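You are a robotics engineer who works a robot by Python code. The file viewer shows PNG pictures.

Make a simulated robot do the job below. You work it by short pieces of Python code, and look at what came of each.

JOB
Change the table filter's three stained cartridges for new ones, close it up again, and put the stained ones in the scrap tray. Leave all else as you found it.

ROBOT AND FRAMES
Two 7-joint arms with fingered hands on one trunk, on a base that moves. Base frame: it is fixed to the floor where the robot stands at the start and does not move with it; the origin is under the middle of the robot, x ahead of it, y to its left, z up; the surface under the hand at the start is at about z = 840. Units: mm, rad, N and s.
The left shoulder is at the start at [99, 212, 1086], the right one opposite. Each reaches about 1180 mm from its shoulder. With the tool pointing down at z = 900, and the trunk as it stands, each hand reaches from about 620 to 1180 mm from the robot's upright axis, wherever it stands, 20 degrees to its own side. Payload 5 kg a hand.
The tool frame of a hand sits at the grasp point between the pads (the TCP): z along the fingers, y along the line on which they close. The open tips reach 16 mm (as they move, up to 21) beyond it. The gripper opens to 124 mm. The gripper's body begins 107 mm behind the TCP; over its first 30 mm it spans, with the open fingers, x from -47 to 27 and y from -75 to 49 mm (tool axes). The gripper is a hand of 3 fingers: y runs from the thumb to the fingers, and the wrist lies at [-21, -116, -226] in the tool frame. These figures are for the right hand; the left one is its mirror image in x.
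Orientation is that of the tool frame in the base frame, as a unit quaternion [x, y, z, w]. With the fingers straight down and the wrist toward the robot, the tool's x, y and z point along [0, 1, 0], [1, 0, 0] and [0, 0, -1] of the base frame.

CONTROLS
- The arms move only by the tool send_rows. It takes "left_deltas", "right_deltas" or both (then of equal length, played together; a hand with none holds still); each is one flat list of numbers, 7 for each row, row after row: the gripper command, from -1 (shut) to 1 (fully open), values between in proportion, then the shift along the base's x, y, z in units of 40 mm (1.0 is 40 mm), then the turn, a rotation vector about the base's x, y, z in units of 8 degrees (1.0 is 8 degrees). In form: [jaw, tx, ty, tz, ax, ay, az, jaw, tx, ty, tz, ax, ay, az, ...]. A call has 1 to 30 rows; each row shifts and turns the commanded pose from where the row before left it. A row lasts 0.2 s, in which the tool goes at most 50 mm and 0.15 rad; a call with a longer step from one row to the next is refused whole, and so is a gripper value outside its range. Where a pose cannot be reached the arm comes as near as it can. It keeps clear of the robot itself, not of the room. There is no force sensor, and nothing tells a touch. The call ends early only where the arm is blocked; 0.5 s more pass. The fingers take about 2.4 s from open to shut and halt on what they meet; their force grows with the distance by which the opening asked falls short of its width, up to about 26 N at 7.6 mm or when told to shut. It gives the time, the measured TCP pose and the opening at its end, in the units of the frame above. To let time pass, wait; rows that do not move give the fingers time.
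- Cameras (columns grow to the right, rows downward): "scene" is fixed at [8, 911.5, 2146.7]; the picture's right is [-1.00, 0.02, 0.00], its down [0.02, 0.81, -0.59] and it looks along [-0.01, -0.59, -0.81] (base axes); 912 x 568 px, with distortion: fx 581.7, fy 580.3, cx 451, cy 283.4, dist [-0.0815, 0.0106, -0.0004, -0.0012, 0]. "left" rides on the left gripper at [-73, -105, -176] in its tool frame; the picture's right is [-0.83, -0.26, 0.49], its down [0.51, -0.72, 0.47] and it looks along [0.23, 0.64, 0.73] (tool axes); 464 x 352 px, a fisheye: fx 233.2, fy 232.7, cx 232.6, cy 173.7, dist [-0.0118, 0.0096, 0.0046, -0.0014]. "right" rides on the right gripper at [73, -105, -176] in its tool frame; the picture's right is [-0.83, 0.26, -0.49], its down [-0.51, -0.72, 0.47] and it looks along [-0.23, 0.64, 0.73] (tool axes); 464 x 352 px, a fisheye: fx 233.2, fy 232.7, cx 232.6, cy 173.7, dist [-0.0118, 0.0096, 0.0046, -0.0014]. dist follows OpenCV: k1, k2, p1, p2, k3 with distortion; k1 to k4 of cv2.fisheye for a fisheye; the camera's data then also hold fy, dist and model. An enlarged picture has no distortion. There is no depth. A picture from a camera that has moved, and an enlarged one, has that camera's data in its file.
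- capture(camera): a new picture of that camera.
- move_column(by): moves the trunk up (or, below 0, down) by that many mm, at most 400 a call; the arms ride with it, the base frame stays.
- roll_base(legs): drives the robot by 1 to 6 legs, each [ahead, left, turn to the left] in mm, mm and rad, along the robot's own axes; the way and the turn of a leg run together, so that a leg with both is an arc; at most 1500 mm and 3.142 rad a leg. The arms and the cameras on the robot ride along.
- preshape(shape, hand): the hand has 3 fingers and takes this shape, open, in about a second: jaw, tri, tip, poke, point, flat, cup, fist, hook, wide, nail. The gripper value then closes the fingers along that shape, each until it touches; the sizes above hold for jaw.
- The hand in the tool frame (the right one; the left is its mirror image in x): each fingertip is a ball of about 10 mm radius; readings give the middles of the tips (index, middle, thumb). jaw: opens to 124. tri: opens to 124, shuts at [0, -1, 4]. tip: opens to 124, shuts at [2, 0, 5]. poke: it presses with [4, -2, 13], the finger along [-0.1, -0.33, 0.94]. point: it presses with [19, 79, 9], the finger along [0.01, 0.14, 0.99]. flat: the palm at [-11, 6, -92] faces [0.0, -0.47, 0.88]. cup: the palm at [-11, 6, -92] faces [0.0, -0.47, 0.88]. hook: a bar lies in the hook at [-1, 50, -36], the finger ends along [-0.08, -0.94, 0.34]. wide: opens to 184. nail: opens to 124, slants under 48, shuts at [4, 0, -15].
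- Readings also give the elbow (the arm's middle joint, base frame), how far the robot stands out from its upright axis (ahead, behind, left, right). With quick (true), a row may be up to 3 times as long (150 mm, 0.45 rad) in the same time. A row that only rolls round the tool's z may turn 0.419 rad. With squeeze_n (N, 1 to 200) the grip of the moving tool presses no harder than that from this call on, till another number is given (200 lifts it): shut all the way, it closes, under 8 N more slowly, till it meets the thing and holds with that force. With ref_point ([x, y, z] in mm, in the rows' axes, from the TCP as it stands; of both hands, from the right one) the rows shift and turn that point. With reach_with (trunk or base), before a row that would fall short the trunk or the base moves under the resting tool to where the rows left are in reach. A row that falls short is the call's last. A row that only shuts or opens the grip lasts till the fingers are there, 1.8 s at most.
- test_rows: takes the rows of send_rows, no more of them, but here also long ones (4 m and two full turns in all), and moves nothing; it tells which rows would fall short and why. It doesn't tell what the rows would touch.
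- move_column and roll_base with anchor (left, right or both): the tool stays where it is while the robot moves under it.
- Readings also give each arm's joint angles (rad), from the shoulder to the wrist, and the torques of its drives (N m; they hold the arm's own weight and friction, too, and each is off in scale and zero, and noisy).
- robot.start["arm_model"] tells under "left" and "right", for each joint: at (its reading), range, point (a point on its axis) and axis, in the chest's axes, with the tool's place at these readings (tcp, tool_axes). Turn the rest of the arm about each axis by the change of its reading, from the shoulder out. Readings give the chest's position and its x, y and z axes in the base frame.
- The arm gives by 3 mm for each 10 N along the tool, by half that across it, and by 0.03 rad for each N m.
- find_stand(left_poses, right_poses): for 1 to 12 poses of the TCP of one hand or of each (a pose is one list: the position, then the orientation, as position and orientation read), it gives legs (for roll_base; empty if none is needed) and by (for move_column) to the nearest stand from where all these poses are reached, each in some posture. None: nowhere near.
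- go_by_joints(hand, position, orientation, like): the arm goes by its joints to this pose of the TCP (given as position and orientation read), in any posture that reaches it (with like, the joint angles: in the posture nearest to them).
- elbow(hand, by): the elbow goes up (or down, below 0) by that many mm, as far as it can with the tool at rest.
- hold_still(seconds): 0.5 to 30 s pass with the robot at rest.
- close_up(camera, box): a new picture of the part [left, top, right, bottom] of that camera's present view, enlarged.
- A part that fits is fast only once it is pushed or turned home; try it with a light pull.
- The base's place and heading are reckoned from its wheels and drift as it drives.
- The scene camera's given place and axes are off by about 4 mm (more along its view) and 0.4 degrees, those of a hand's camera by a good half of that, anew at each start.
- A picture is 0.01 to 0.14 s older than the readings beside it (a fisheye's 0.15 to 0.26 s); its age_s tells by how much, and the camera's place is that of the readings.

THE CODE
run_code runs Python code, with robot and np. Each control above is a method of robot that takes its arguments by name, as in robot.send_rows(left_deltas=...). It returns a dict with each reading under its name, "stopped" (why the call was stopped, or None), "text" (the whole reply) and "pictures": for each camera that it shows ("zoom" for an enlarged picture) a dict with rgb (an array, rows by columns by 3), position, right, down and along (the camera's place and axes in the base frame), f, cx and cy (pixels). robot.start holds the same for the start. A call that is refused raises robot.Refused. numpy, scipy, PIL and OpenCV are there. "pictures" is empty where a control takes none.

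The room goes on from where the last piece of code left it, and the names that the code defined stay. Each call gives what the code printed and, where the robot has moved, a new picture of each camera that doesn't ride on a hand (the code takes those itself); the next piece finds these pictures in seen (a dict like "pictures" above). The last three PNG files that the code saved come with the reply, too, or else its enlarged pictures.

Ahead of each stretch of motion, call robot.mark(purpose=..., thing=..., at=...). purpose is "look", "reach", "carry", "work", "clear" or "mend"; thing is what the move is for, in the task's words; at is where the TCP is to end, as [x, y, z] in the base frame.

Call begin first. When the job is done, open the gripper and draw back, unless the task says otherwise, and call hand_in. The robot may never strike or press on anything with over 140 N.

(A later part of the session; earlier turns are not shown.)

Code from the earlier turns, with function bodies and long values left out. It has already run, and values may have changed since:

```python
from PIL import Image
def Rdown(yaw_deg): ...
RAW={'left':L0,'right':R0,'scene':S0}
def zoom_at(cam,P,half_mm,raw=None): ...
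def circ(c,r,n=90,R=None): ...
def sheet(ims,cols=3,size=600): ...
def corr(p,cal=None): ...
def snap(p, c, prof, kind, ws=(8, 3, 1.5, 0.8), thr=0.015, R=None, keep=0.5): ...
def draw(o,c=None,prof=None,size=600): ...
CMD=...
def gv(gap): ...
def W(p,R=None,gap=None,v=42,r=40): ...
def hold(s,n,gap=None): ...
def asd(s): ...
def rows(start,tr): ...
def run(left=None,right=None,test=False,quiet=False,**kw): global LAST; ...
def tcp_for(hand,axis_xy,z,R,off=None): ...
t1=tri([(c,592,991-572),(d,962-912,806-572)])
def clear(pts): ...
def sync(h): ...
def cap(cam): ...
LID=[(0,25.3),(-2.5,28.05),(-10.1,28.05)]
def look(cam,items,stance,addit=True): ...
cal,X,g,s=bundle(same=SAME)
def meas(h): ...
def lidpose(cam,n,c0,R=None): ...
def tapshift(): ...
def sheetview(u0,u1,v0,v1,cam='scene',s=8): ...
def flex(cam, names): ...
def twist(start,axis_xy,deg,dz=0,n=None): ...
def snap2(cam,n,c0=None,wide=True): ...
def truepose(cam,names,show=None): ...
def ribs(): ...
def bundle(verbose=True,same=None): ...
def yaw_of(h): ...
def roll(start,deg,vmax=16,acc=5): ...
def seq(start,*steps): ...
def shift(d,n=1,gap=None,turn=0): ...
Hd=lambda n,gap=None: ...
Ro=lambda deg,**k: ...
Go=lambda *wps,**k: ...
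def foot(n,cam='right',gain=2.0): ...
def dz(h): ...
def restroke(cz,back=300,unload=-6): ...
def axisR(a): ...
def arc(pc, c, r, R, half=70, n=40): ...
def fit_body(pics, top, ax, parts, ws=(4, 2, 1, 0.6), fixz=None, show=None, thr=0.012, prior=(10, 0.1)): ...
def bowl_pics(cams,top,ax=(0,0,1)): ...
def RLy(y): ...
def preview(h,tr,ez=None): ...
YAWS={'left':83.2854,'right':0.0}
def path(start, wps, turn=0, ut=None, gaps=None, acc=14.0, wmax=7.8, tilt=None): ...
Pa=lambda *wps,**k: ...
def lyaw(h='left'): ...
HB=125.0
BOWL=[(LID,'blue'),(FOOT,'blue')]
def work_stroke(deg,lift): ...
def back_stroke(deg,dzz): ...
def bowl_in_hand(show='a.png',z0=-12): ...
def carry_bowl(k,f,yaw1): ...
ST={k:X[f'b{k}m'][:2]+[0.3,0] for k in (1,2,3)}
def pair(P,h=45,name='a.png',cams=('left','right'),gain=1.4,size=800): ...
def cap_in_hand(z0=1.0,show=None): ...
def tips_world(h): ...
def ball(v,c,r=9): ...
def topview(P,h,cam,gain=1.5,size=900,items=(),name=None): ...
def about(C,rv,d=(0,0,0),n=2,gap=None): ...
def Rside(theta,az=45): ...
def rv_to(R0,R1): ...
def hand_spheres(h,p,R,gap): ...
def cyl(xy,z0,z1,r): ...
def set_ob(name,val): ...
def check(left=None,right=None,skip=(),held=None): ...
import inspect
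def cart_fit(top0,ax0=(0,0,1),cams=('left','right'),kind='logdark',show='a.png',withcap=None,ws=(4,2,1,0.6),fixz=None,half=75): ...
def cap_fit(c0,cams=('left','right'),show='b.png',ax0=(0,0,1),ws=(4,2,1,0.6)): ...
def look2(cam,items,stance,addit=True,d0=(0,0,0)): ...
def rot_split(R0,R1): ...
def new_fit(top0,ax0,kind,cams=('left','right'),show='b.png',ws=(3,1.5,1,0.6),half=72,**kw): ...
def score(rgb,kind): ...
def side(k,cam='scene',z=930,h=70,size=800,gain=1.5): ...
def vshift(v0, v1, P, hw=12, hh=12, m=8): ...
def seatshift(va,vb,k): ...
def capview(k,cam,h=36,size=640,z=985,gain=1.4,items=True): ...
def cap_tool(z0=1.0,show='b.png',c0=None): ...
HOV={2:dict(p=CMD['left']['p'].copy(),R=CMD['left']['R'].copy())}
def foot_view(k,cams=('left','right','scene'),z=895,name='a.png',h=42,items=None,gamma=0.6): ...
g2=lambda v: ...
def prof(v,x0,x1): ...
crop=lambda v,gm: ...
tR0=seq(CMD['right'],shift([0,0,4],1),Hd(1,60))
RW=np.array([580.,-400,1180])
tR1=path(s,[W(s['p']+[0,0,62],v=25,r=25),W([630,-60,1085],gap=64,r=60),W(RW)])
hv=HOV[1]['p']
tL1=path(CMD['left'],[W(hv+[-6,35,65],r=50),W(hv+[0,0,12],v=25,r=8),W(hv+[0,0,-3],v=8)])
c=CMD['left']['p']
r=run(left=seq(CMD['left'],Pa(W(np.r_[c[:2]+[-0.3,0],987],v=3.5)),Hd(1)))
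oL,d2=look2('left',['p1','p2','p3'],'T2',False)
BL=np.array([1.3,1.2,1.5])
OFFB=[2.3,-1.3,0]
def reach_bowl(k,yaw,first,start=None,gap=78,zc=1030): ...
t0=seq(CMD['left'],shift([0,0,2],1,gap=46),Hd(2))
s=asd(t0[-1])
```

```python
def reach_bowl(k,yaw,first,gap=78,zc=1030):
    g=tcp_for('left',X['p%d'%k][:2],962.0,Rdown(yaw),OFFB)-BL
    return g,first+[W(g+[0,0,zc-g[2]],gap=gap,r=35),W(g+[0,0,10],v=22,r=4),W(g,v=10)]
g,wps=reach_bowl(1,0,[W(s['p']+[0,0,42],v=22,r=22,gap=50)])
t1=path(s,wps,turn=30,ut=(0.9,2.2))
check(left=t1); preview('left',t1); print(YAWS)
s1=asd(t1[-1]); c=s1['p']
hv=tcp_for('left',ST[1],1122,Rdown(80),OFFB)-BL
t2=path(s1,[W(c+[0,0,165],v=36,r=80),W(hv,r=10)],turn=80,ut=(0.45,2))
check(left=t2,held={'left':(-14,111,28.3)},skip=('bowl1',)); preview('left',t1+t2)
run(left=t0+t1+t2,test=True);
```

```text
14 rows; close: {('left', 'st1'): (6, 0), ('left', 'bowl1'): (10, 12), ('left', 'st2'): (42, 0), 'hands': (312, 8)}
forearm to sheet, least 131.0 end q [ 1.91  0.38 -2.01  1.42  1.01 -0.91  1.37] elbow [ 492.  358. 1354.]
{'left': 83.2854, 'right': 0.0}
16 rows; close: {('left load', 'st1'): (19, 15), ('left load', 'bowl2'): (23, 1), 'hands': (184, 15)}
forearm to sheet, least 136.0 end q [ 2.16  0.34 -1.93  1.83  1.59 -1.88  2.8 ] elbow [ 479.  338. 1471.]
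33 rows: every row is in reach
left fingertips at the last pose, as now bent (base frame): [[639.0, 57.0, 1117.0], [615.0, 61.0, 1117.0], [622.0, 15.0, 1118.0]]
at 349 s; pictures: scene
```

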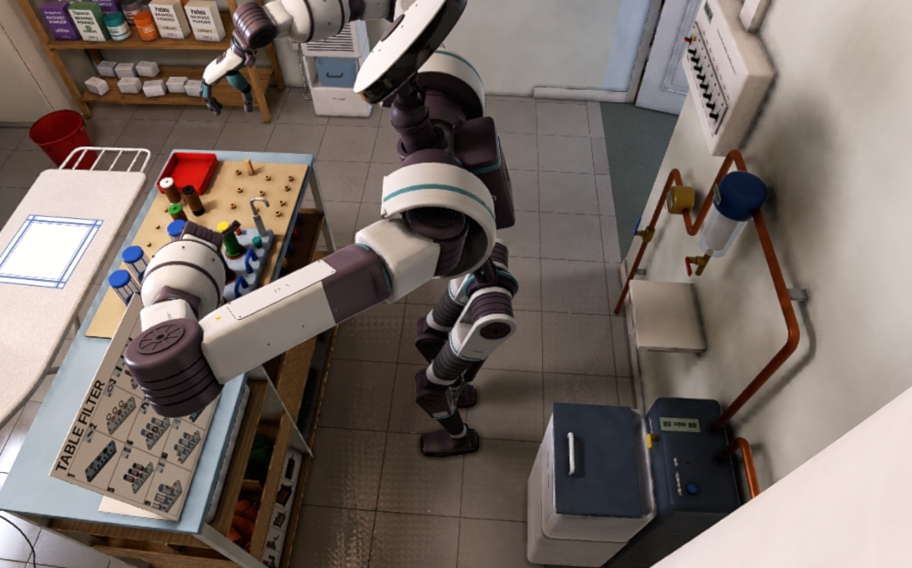

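```python
g,wps=reach_bowl(1,15,[W(s['p']+[0,0,42],v=22,r=22,gap=50)])
t1=path(s,wps,turn=45,ut=(0.9,2.2))
check(left=t1); preview('left',t1)
robot.mark(purpose='clear',thing='yellow cap of the sediment cartridge',at=(s['p']+[0,0,42]).tolist())
r=run(left=t0,quiet=True); print(r['left_finger_gap'])
robot.mark(purpose='reach',thing='sediment bowl',at=g.tolist())
r=run(left=t1+hold(t1[-1],1))
def lid_tool(z0=-14,show='b.png'):
    p,R=meas('left'); cap('left'); c0=p+R@[2.3,-1.3,z0]
    zz=zoom_at('left',c0-[0,0,5],42,corr(RAW['left'])); o=snap(zz,c0,LID,'blue',ws=(3,1.5,0.8))
    if show: Image.fromarray(draw(o)).save(show)
    cp=R.T@(corr(zz)['position']-p); t=R.T@(o['c']-p); tz=cp+(t-cp)*(z0-cp[2])/(t[2]-cp[2])
    print('lid: base',o['c'],'tool',t,len(o['E']),'| at z0',tz); return tz
t,f=bowl_in_hand('a.png',-14); lid_tool(-14,None)
cap('right'); sheet([capview(k,'right',gain=1.3)['rgb'] for k in (1,2,3)],3,600).save('b.png')
```

```text
14 rows; close: {('left', 'st1'): (6, 0), ('left', 'bowl1'): (11, 12), ('left', 'bowl2'): (36, 12), ('left', 'st2'): (42, 0), 'hands': (295, 8)}
forearm to sheet, least 146.0 end q [ 1.9   0.33 -2.    1.4   0.99 -1.09  1.6 ] elbow [ 499.  335. 1351.]
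32.2
left at [859.1  13.4 962.8] meas-cmd [0.46 1.31 2.3 ] rot mrad [ 0.37 -2.8  -8.  ] gap 79.3 
   tips [[-8.6, 47.9, 5.0], [15.7, 48.3, 5.0], [1.0, -50.6, 3.8]] q [1.902, 0.33, -2.007, 1.396, 0.995, -1.084, 1.599] elbow [501.3, 338.3, 1355.1]
t 353.6 chest [15.4, 1.2, 1346.0] base [-0.5, 0.4, 0.002] stopped None
bowl top [857.75  14.74 975.28] tilt [1.36 2.41] | tool frame top [  1.63  -0.94 -12.48] foot [  1.43  -1.53 112.51]
lid: base [858.09  15.02 974.53] tool [  1.82  -0.54 -11.74] 62 | at z0 [  0.78  -1.93 -14.  ]
at 354 s; pictures: scene, a.png, b.png
```

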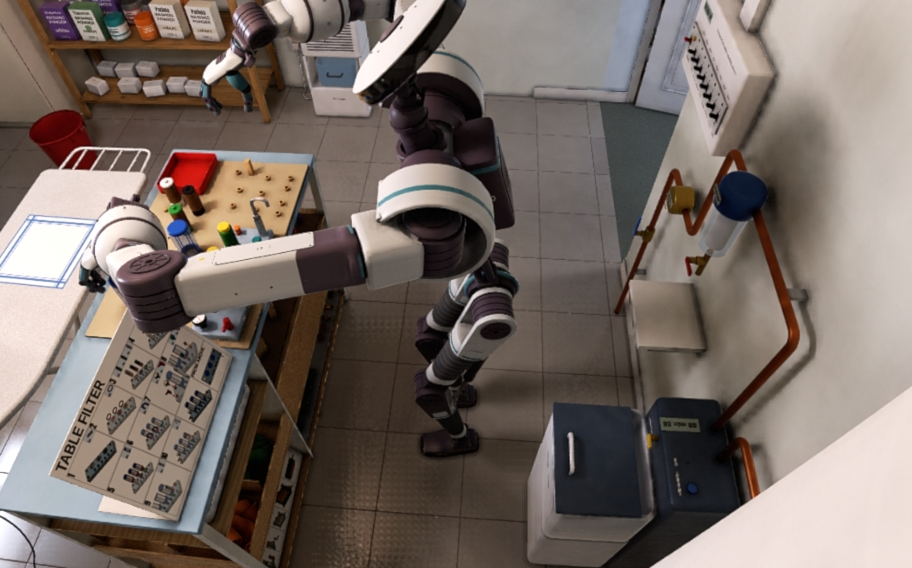

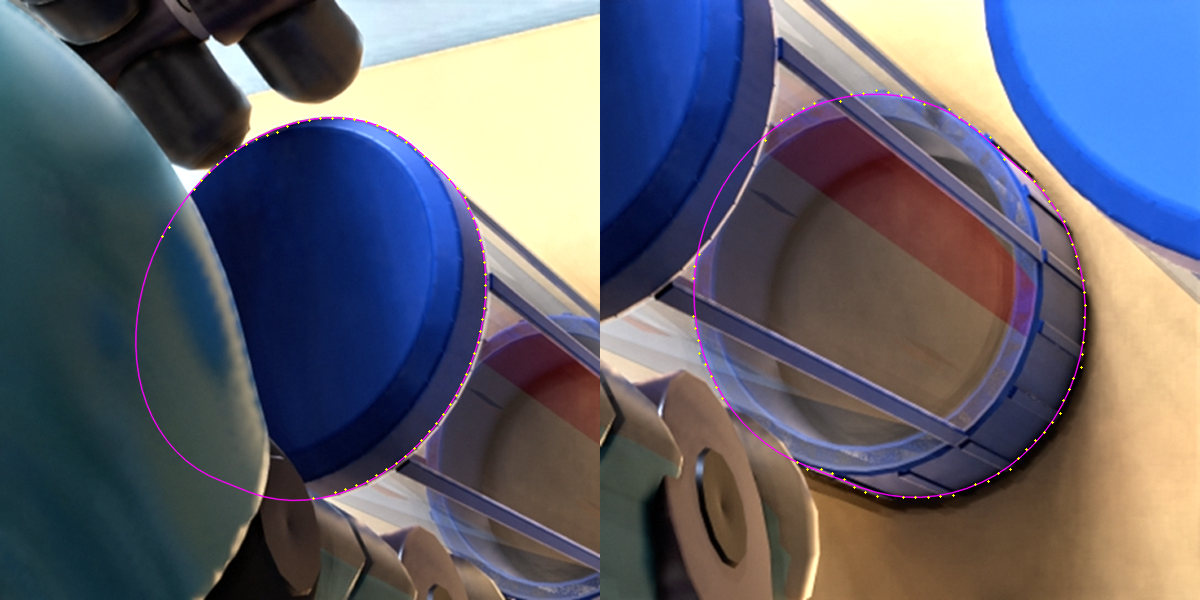

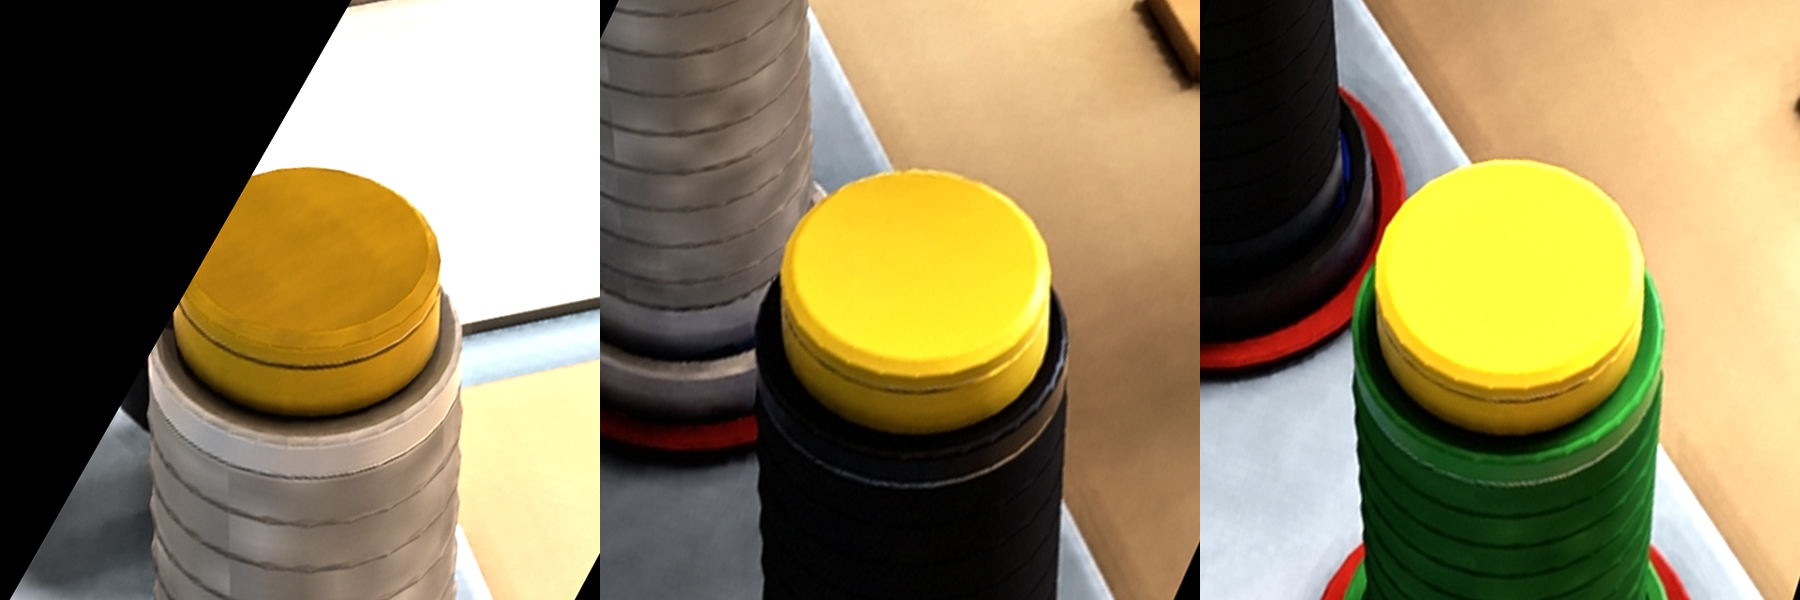

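```python
r=run(left=hold(CMD['left'],1,0),squeeze_n=13)
t,f=bowl_in_hand('a.png',-12.5)
set_ob('bowl1',None)
c=CMD['left']['p']; R80=Rdown(80)
hv=tcp_for('left',ST[1],1119,R80,[f[0],f[1],0])-BL
t2=path(CMD['left'],[W(c+[0,0,15],v=14,r=3),W(c+[-10,0,168],v=36,r=85),W(hv+[0,0,12],r=14),W(hv,v=12)],turn=65,ut=(1.4,3))
check(left=t2,held={'left':(-14,111,28.3)}); preview('left',t2); print(hv)
```

```text
left at [859.1  13.3 962.3] meas-cmd [0.46 1.21 1.8 ] rot mrad [ 0.37 -2.8  -8.  ] gap 47.3 
   tips [[-9.3, 30.7, 5.0], [15.6, 29.9, 5.6], [-0.2, -38.2, 3.8]] q [1.902, 0.33, -2.007, 1.396, 0.995, -1.084, 1.599] elbow [501.3, 338.3, 1355.1]
t 355.7 chest [15.6, 1.1, 1345.9] base [-0.5, 0.4, 0.002] stopped None
bowl top [855.47  15.72 977.27] tilt [-4.24 -4.98] | tool frame top [  3.25  -2.86 -14.98] foot [  3.77  -2.54 110.02]
15 rows; close: {('left load', 'st1'): (16, 14), ('left load', 'bowl2'): (23, 3), ('left', 'bowl2'): (34, 0), 'hands': (186, 14)}
forearm to sheet, least 151.0 end q [ 2.13  0.35 -1.9   1.83  1.57 -1.9   2.8 ] elbow [ 481.  341. 1460.]
[ 627.9   37.2 1117.5]
at 356 s; pictures: scene, a.png
```

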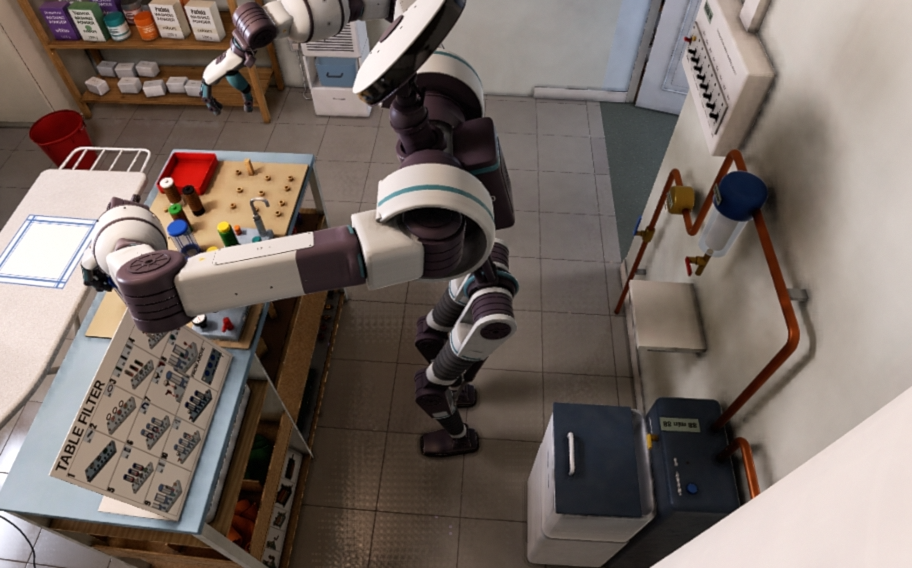

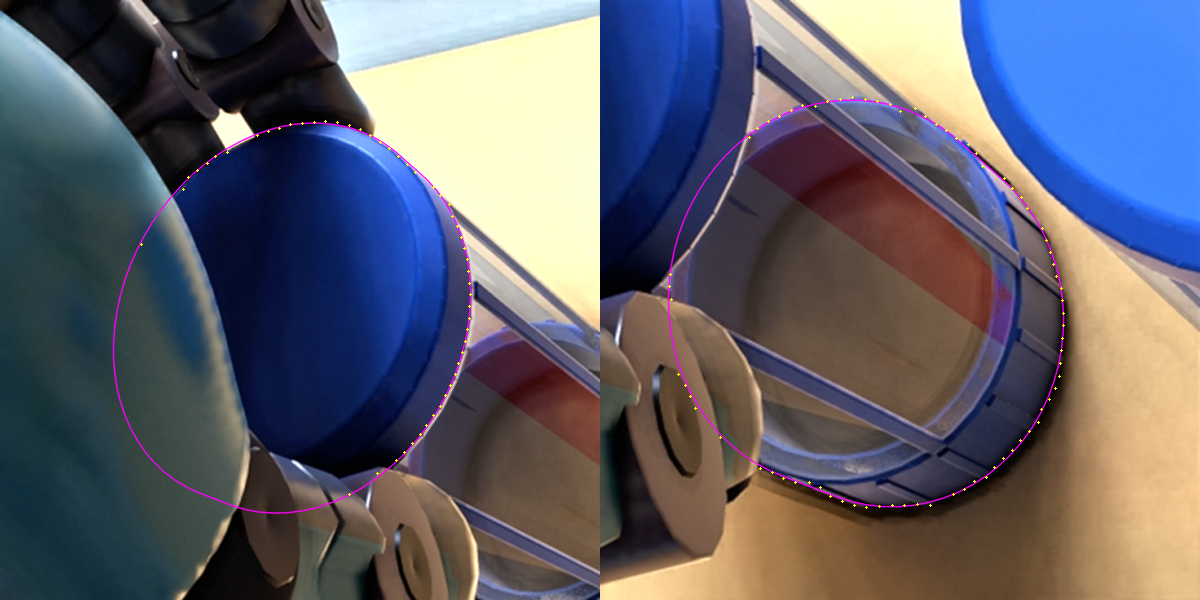

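```python
robot.mark(purpose='carry',thing='sediment bowl',at=[hv[0],hv[1],1004])
r=run(left=t2+hold(t2[-1],1))
def bowl_fit(z0=-13,cams=('left','right'),show='a.png'):
    p,R=meas('left'); top0=p+R@[3.5,-2,z0]
    top,ax=fit_body(bowl_pics(list(cams),top0),top0,-R[:,2],BOWL,show=show)
    t,f=R.T@(top-p),R.T@(top-ax*HB-p); print(cams,'top',top,'tilt',ax[:2]*1e3,'foot',top-ax*HB,'| tool top',t,'foot',f); return top,ax
top,ax=bowl_fit(cams=('left',),show=None)
top,ax=bowl_fit()
pair(np.r_[ST[1],1000],60,'b.png',gain=1.3)
```

```text
left at [ 628.9   38.3 1118.1] meas-cmd [1.  1.1 0.6] rot mrad [-2.17 -1.82 -5.7 ] gap 47.0 
   tips [[-9.3, 30.7, 5.0], [15.6, 29.9, 5.6], [0.0, -37.7, 2.9]] q [2.236, 0.293, -2.056, 1.822, 1.655, -1.752, 2.782] elbow [469.7, 318.1, 1513.5]
t 359.4 chest [13.4, -0.2, 1350.7] base [-0.5, 0.4, 0.002] stopped None
('left',) top [ 626.62   36.5  1131.72] tilt [-12.27   6.32] foot [ 628.15   35.71 1006.73] | tool top [  1.89  -2.21 -13.62] foot [  0.51  -2.48 111.37]
('left', 'right') top [ 626.62   36.24 1132.06] tilt [-13.24   4.93] foot [ 628.27   35.63 1007.07] | tool top [  1.85  -2.46 -13.96] foot [  0.38  -2.54 111.04]
at 359 s; pictures: scene, a.png, b.png
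```

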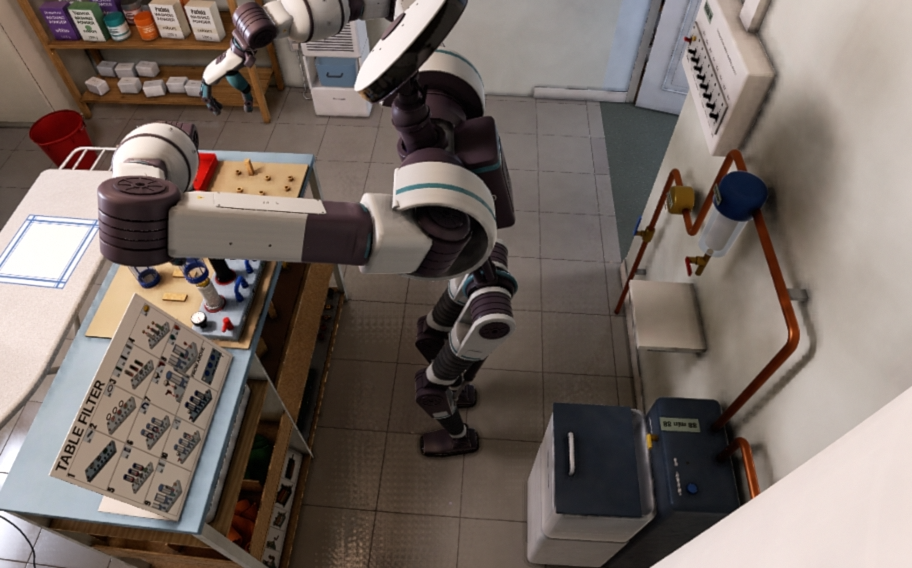

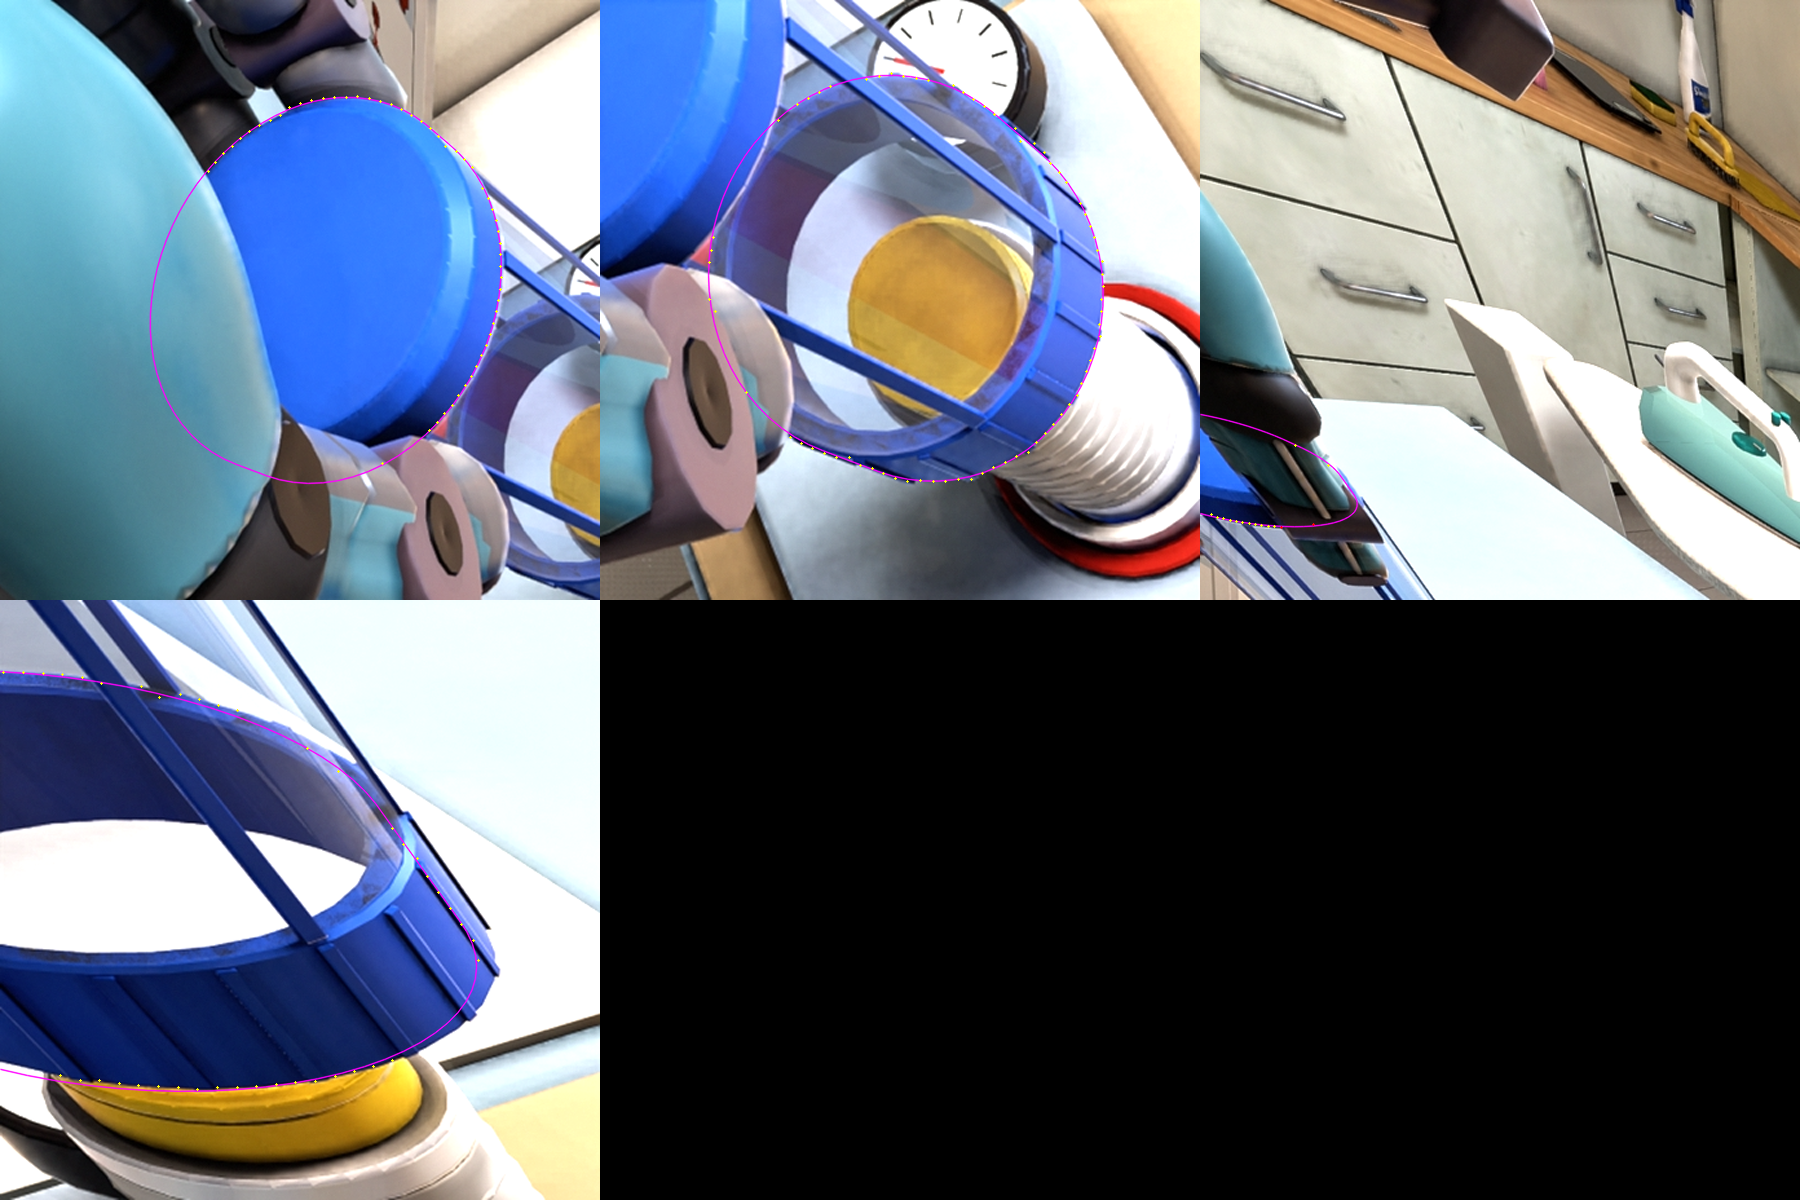

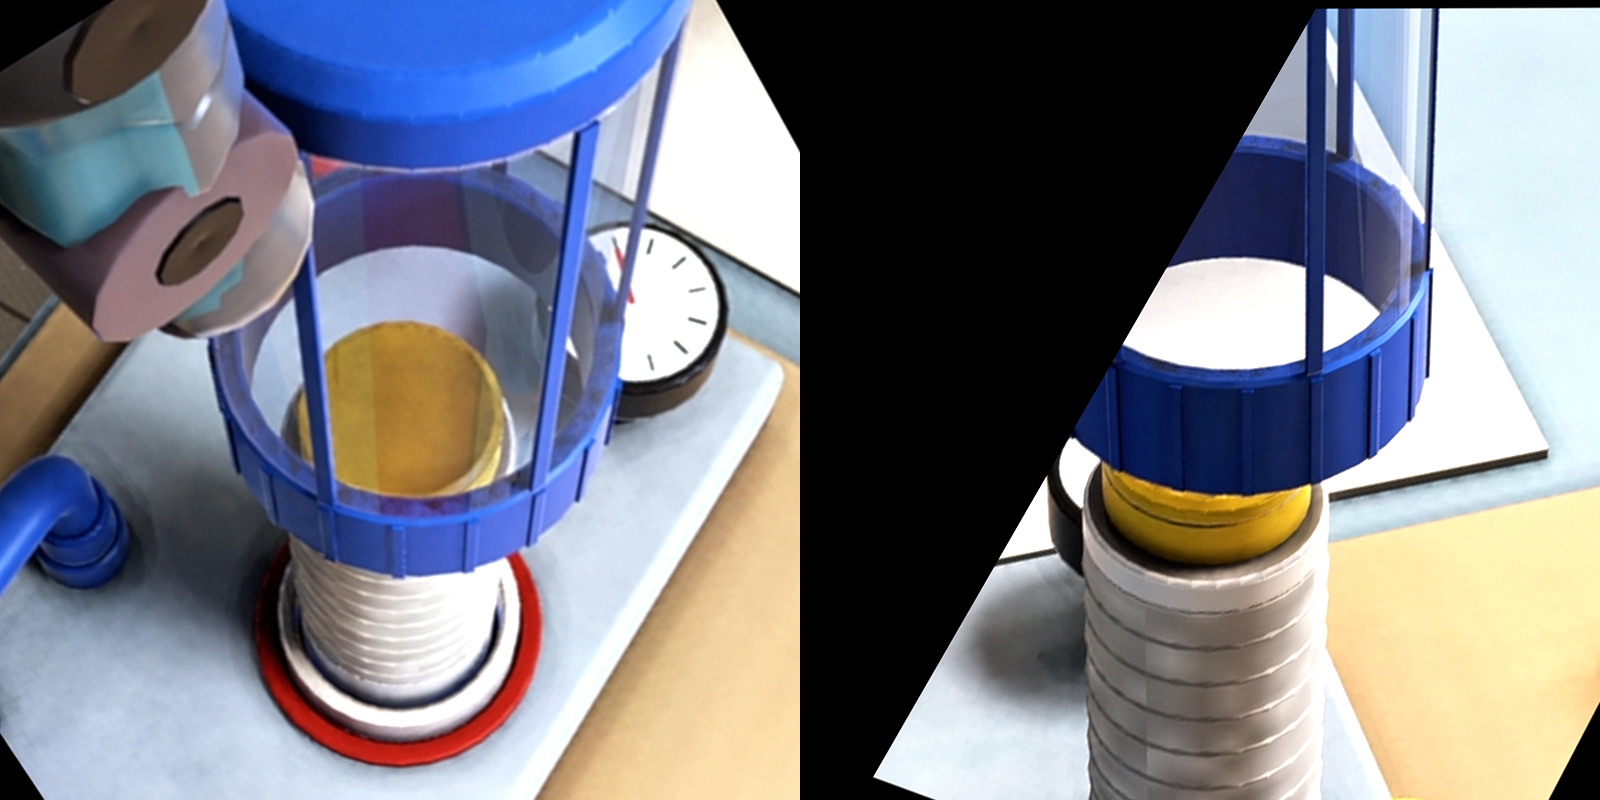

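```python
c=CMD['left']['p']; d=np.array([-3.5,1.7,0])
t3=path(CMD['left'],[W(c+d+[0,0,-8],v=7,r=3),W(np.r_[(c+d)[:2],1020],v=20,r=1),W(np.r_[(c+d)[:2],1010],v=8)])
r=run(left=t3+hold(t3[-1],1))
top,ax=bowl_fit(cams=('left','right','scene'),show='b.png')
foot_view(1,z=900,h=44,items=[circ(np.r_[ST[1],880],28.2)],gamma=0.75)
```

```text
left at [ 626.    40.6 1011.4] meas-cmd [1.6 1.7 1.4] rot mrad [-0.17 -1.99 -5.7 ] gap 47.0 
   tips [[-9.3, 30.7, 5.0], [15.6, 29.9, 5.6], [0.0, -37.7, 2.9]] q [2.112, 0.264, -2.128, 1.81, 1.545, -1.669, 2.859] elbow [492.1, 307.5, 1450.9]
t 361.5 chest [15.4, -0.3, 1348.3] base [-0.5, 0.4, 0.002] stopped None
('left', 'right', 'scene') top [ 623.39   38.89 1025.4 ] tilt [-22.99  10.05] foot [626.26  37.63 900.44] | tool top [  2.24  -2.15 -14.  ] foot [ -0.57  -2.9  110.96]
at 362 s; pictures: scene, b.png, a.png
```

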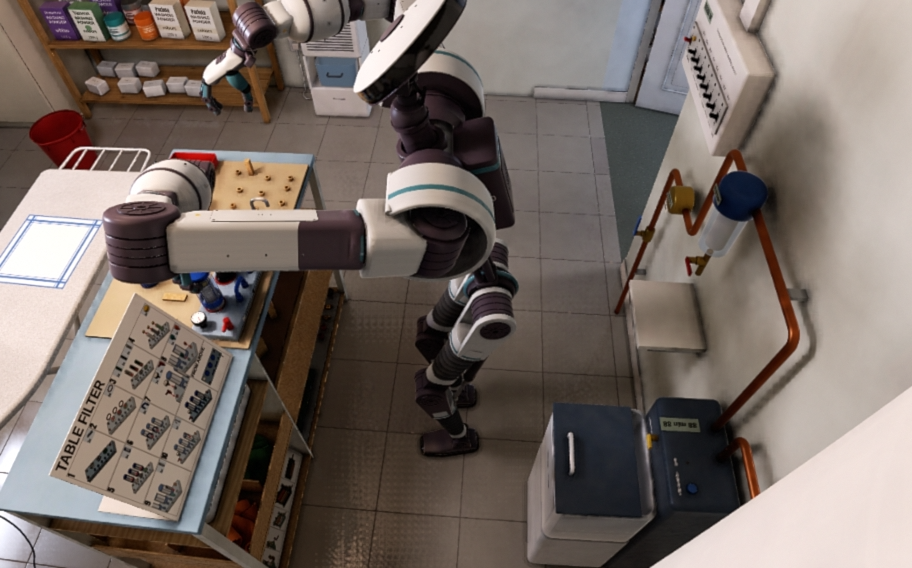

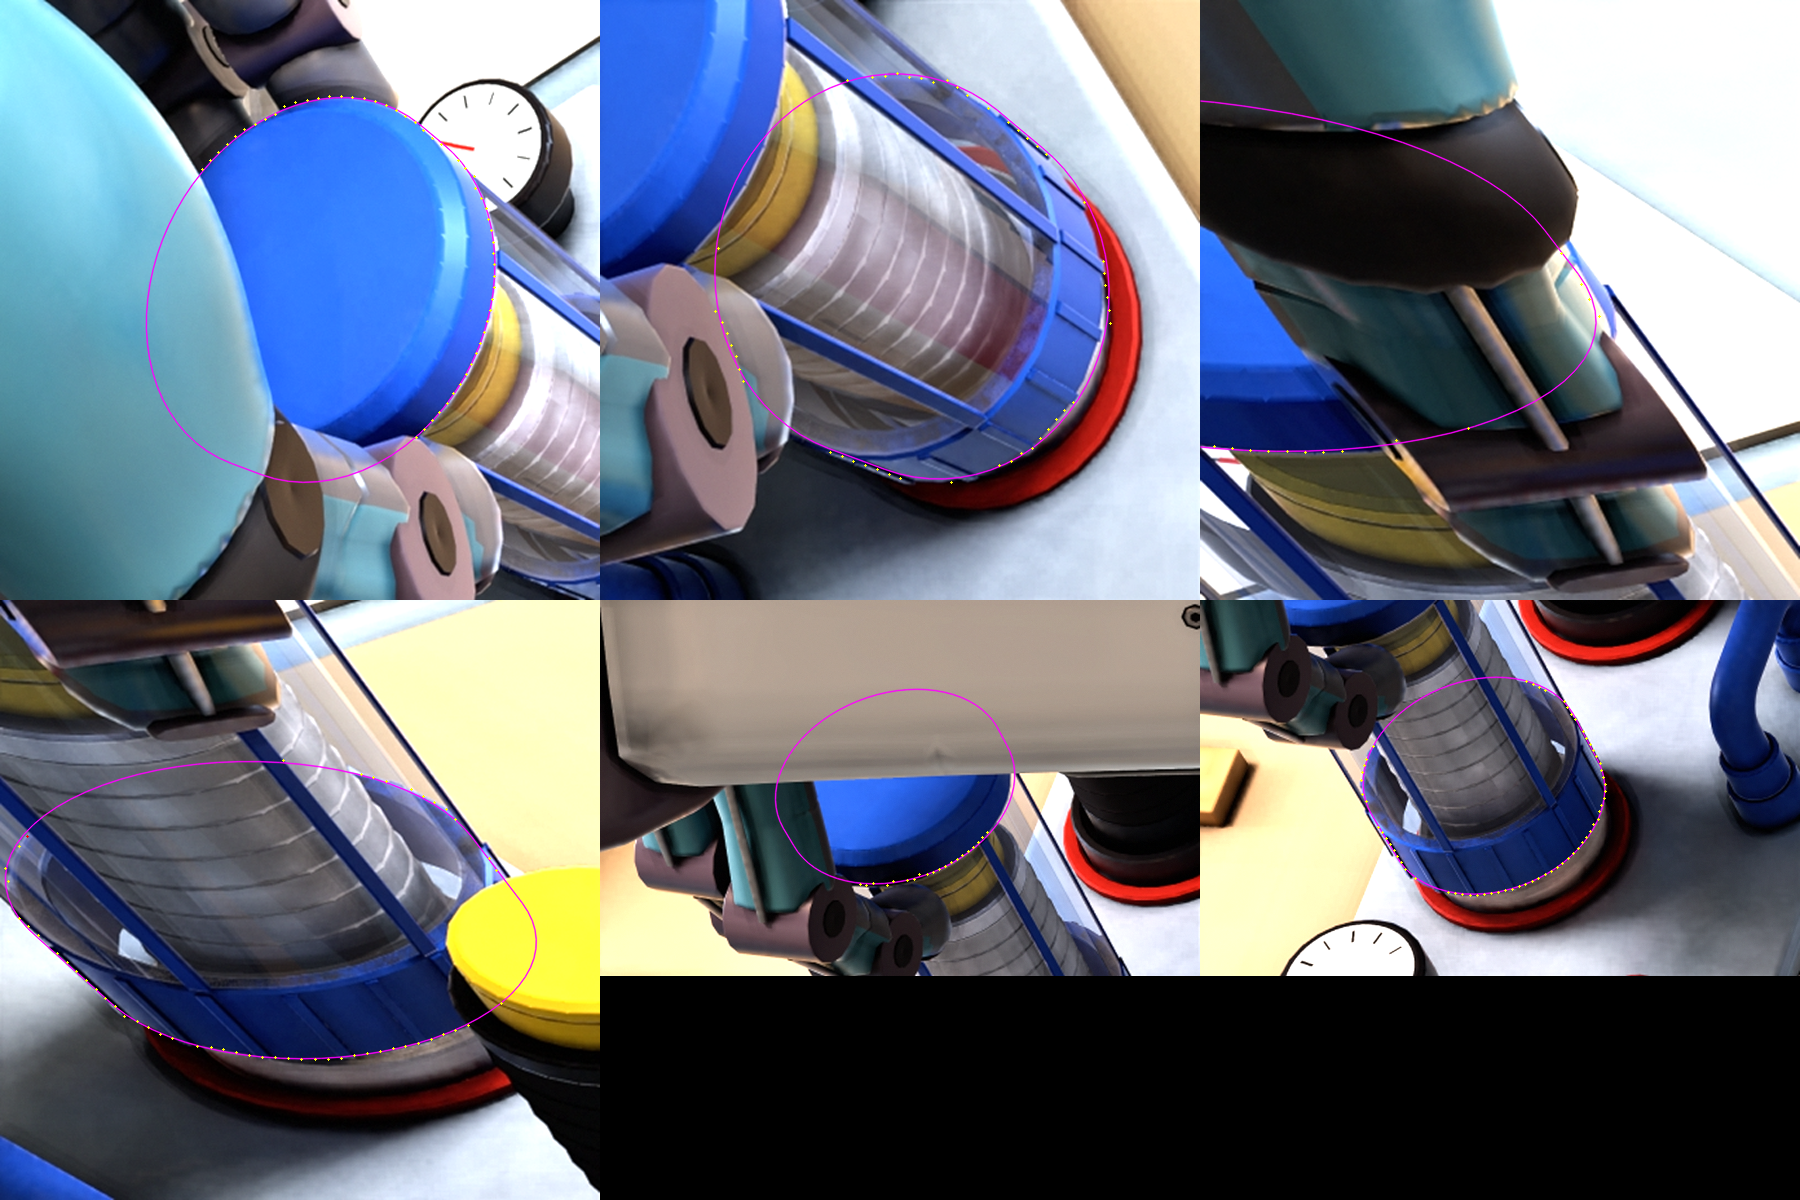

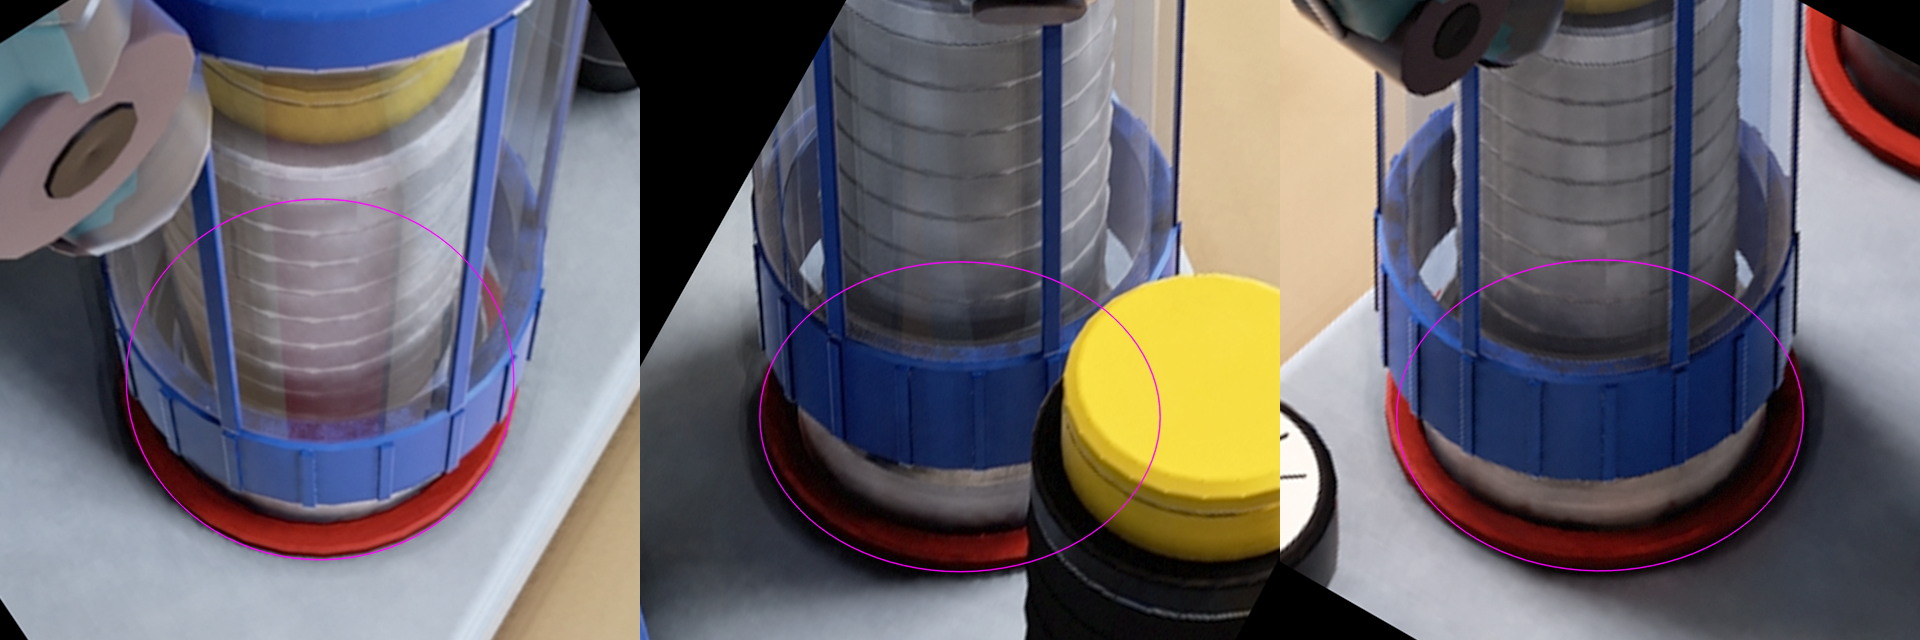

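```python
c=CMD['left']['p']; d=np.array([-1.0,-0.9,0])
t4=seq(CMD['left'],shift(d+[0,0,-2],1),shift([0,0,-6.5],3),Hd(1))
r=run(left=t4)
top,ax=bowl_fit(cams=('left','right','scene'),show=None)
foot_view(1,z=900,h=44,gamma=0.75)
try: print(robot.test_rows(left_deltas=[-1,0,0,0,0,0,-1.9]*3,ref_point=[-2,-2,0])['text'])
except Exception as e: print('ref',e)
```

```text
left at [ 624.8   38.2 1004.3] meas-cmd [1.4 0.2 2.8] rot mrad [-0.17 -1.99 -5.7 ] gap 47.4 
   tips [[-9.3, 30.7, 5.0], [15.6, 29.9, 5.6], [-2.1, -38.8, 3.3]] q [2.107, 0.253, -2.142, 1.803, 1.543, -1.655, 2.864] elbow [490.8, 300.4, 1449.0]
t 362.6 chest [14.8, 0.7, 1347.5] base [-0.5, 0.4, 0.002] stopped None
('left', 'right', 'scene') top [ 624.52   37.51 1019.75] tilt [-3.1   3.47] foot [624.9   37.08 894.75] | tool top [  0.12  -0.72 -15.45] foot [ -0.09  -1.1  109.55]
every row is in reach
left fingertips at the last pose, as now bent (base frame): [[656.0, 47.0, 998.0], [642.0, 66.0, 998.0], [595.0, 14.0, 999.0]]
at 363 s; pictures: scene, a.png
```

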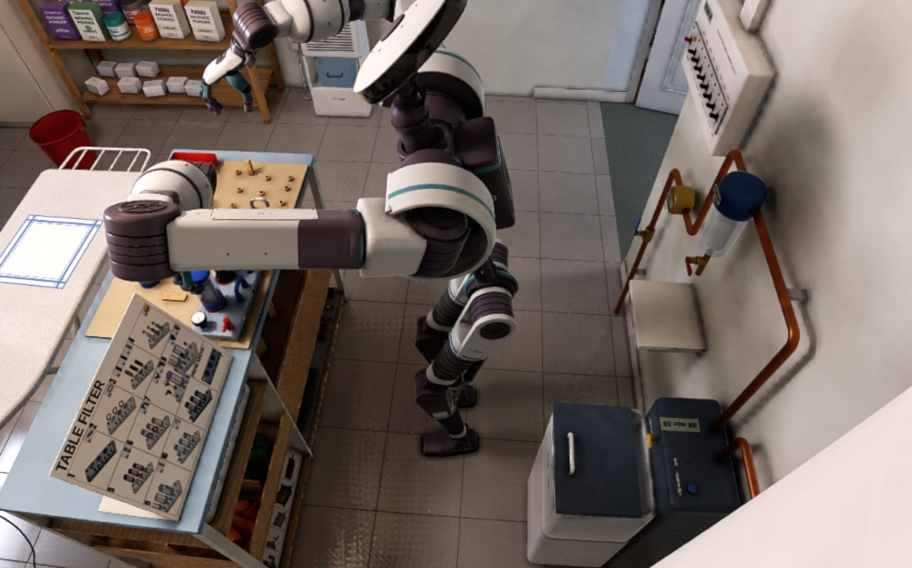

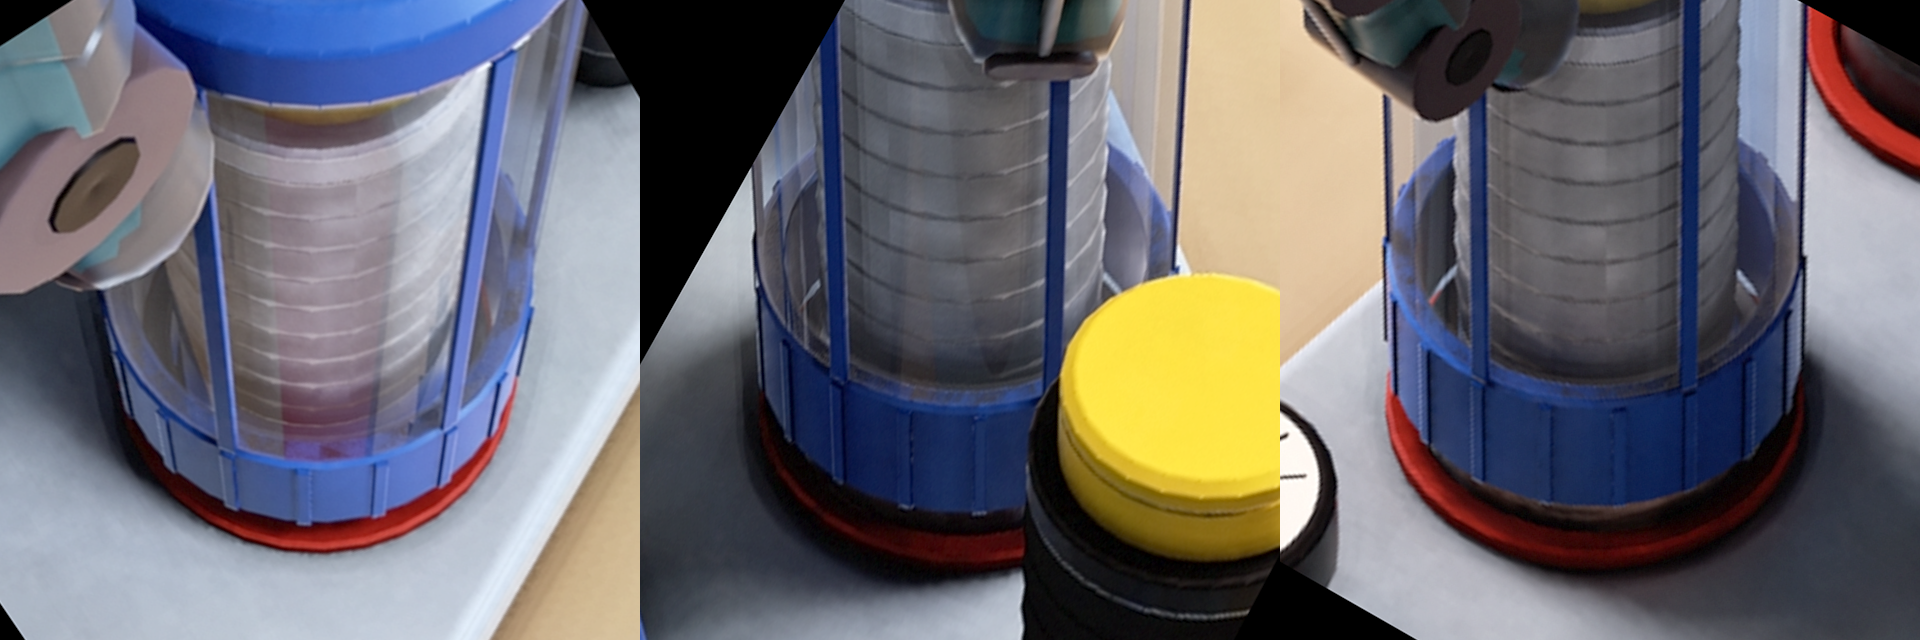

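```python
def cw_stroke(deg,drop,dxy=(0,0),close=True):
    d=np.r_[dxy,-drop]
    return ([Hd(1,0)] if close else [])+[shift(d/2,1,turn=-4),shift(d/2,1,turn=-8),Ro(-(deg-12),vmax=15,acc=9)]
robot.mark(purpose='work',thing='sediment bowl, screwed on',at=[625,37,995])
tS=seq(CMD['left'],*cw_stroke(285,1.8,(0.2,-1.0),close=False),Hd(1))
check(left=tS,skip=('st1',))
r=run(left=tS); print(lyaw())
top,ax=bowl_fit(cams=('left','right','scene'),show=None)
foot_view(1,z=900,h=44,gamma=0.75); tapshift();
```

```text
22 rows; close: {('left', 'st2'): (35, 15), 'hands': (213, 0)}
left at [ 623.7   37.4 1002.9] meas-cmd [0.1 0.4 3.2] rot mrad [-1.69 -1.08 -7.3 ] gap 45.1 
   tips [[-9.3, 30.7, 5.0], [15.7, 30.7, 5.6], [-0.8, -38.3, 4.2]] q [1.89, 0.321, -1.899, 1.45, 2.053, -1.789, -2.496] elbow [498.1, 330.8, 1353.6]
t 367.8 chest [14.3, 0.3, 1347.2] base [-0.5, 0.4, 0.002] stopped None
-204.99999999999997
('left', 'right', 'scene') top [ 624.45   36.41 1014.43] tilt [-8.7 -5.7] foot [625.54  37.12 889.44] | tool top [  0.58  -1.12 -11.53] foot [ -0.66  -1.59 113.46]
{'tap': (-2.34, 3.28, 0.98), 'corner': (-2.11, 3.05, 1.0), 'sock': (0.0, 0.0, 1.0), 'sock2': (0.0, 0.0, 1.0)}
at 368 s; pictures: scene, a.png
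```

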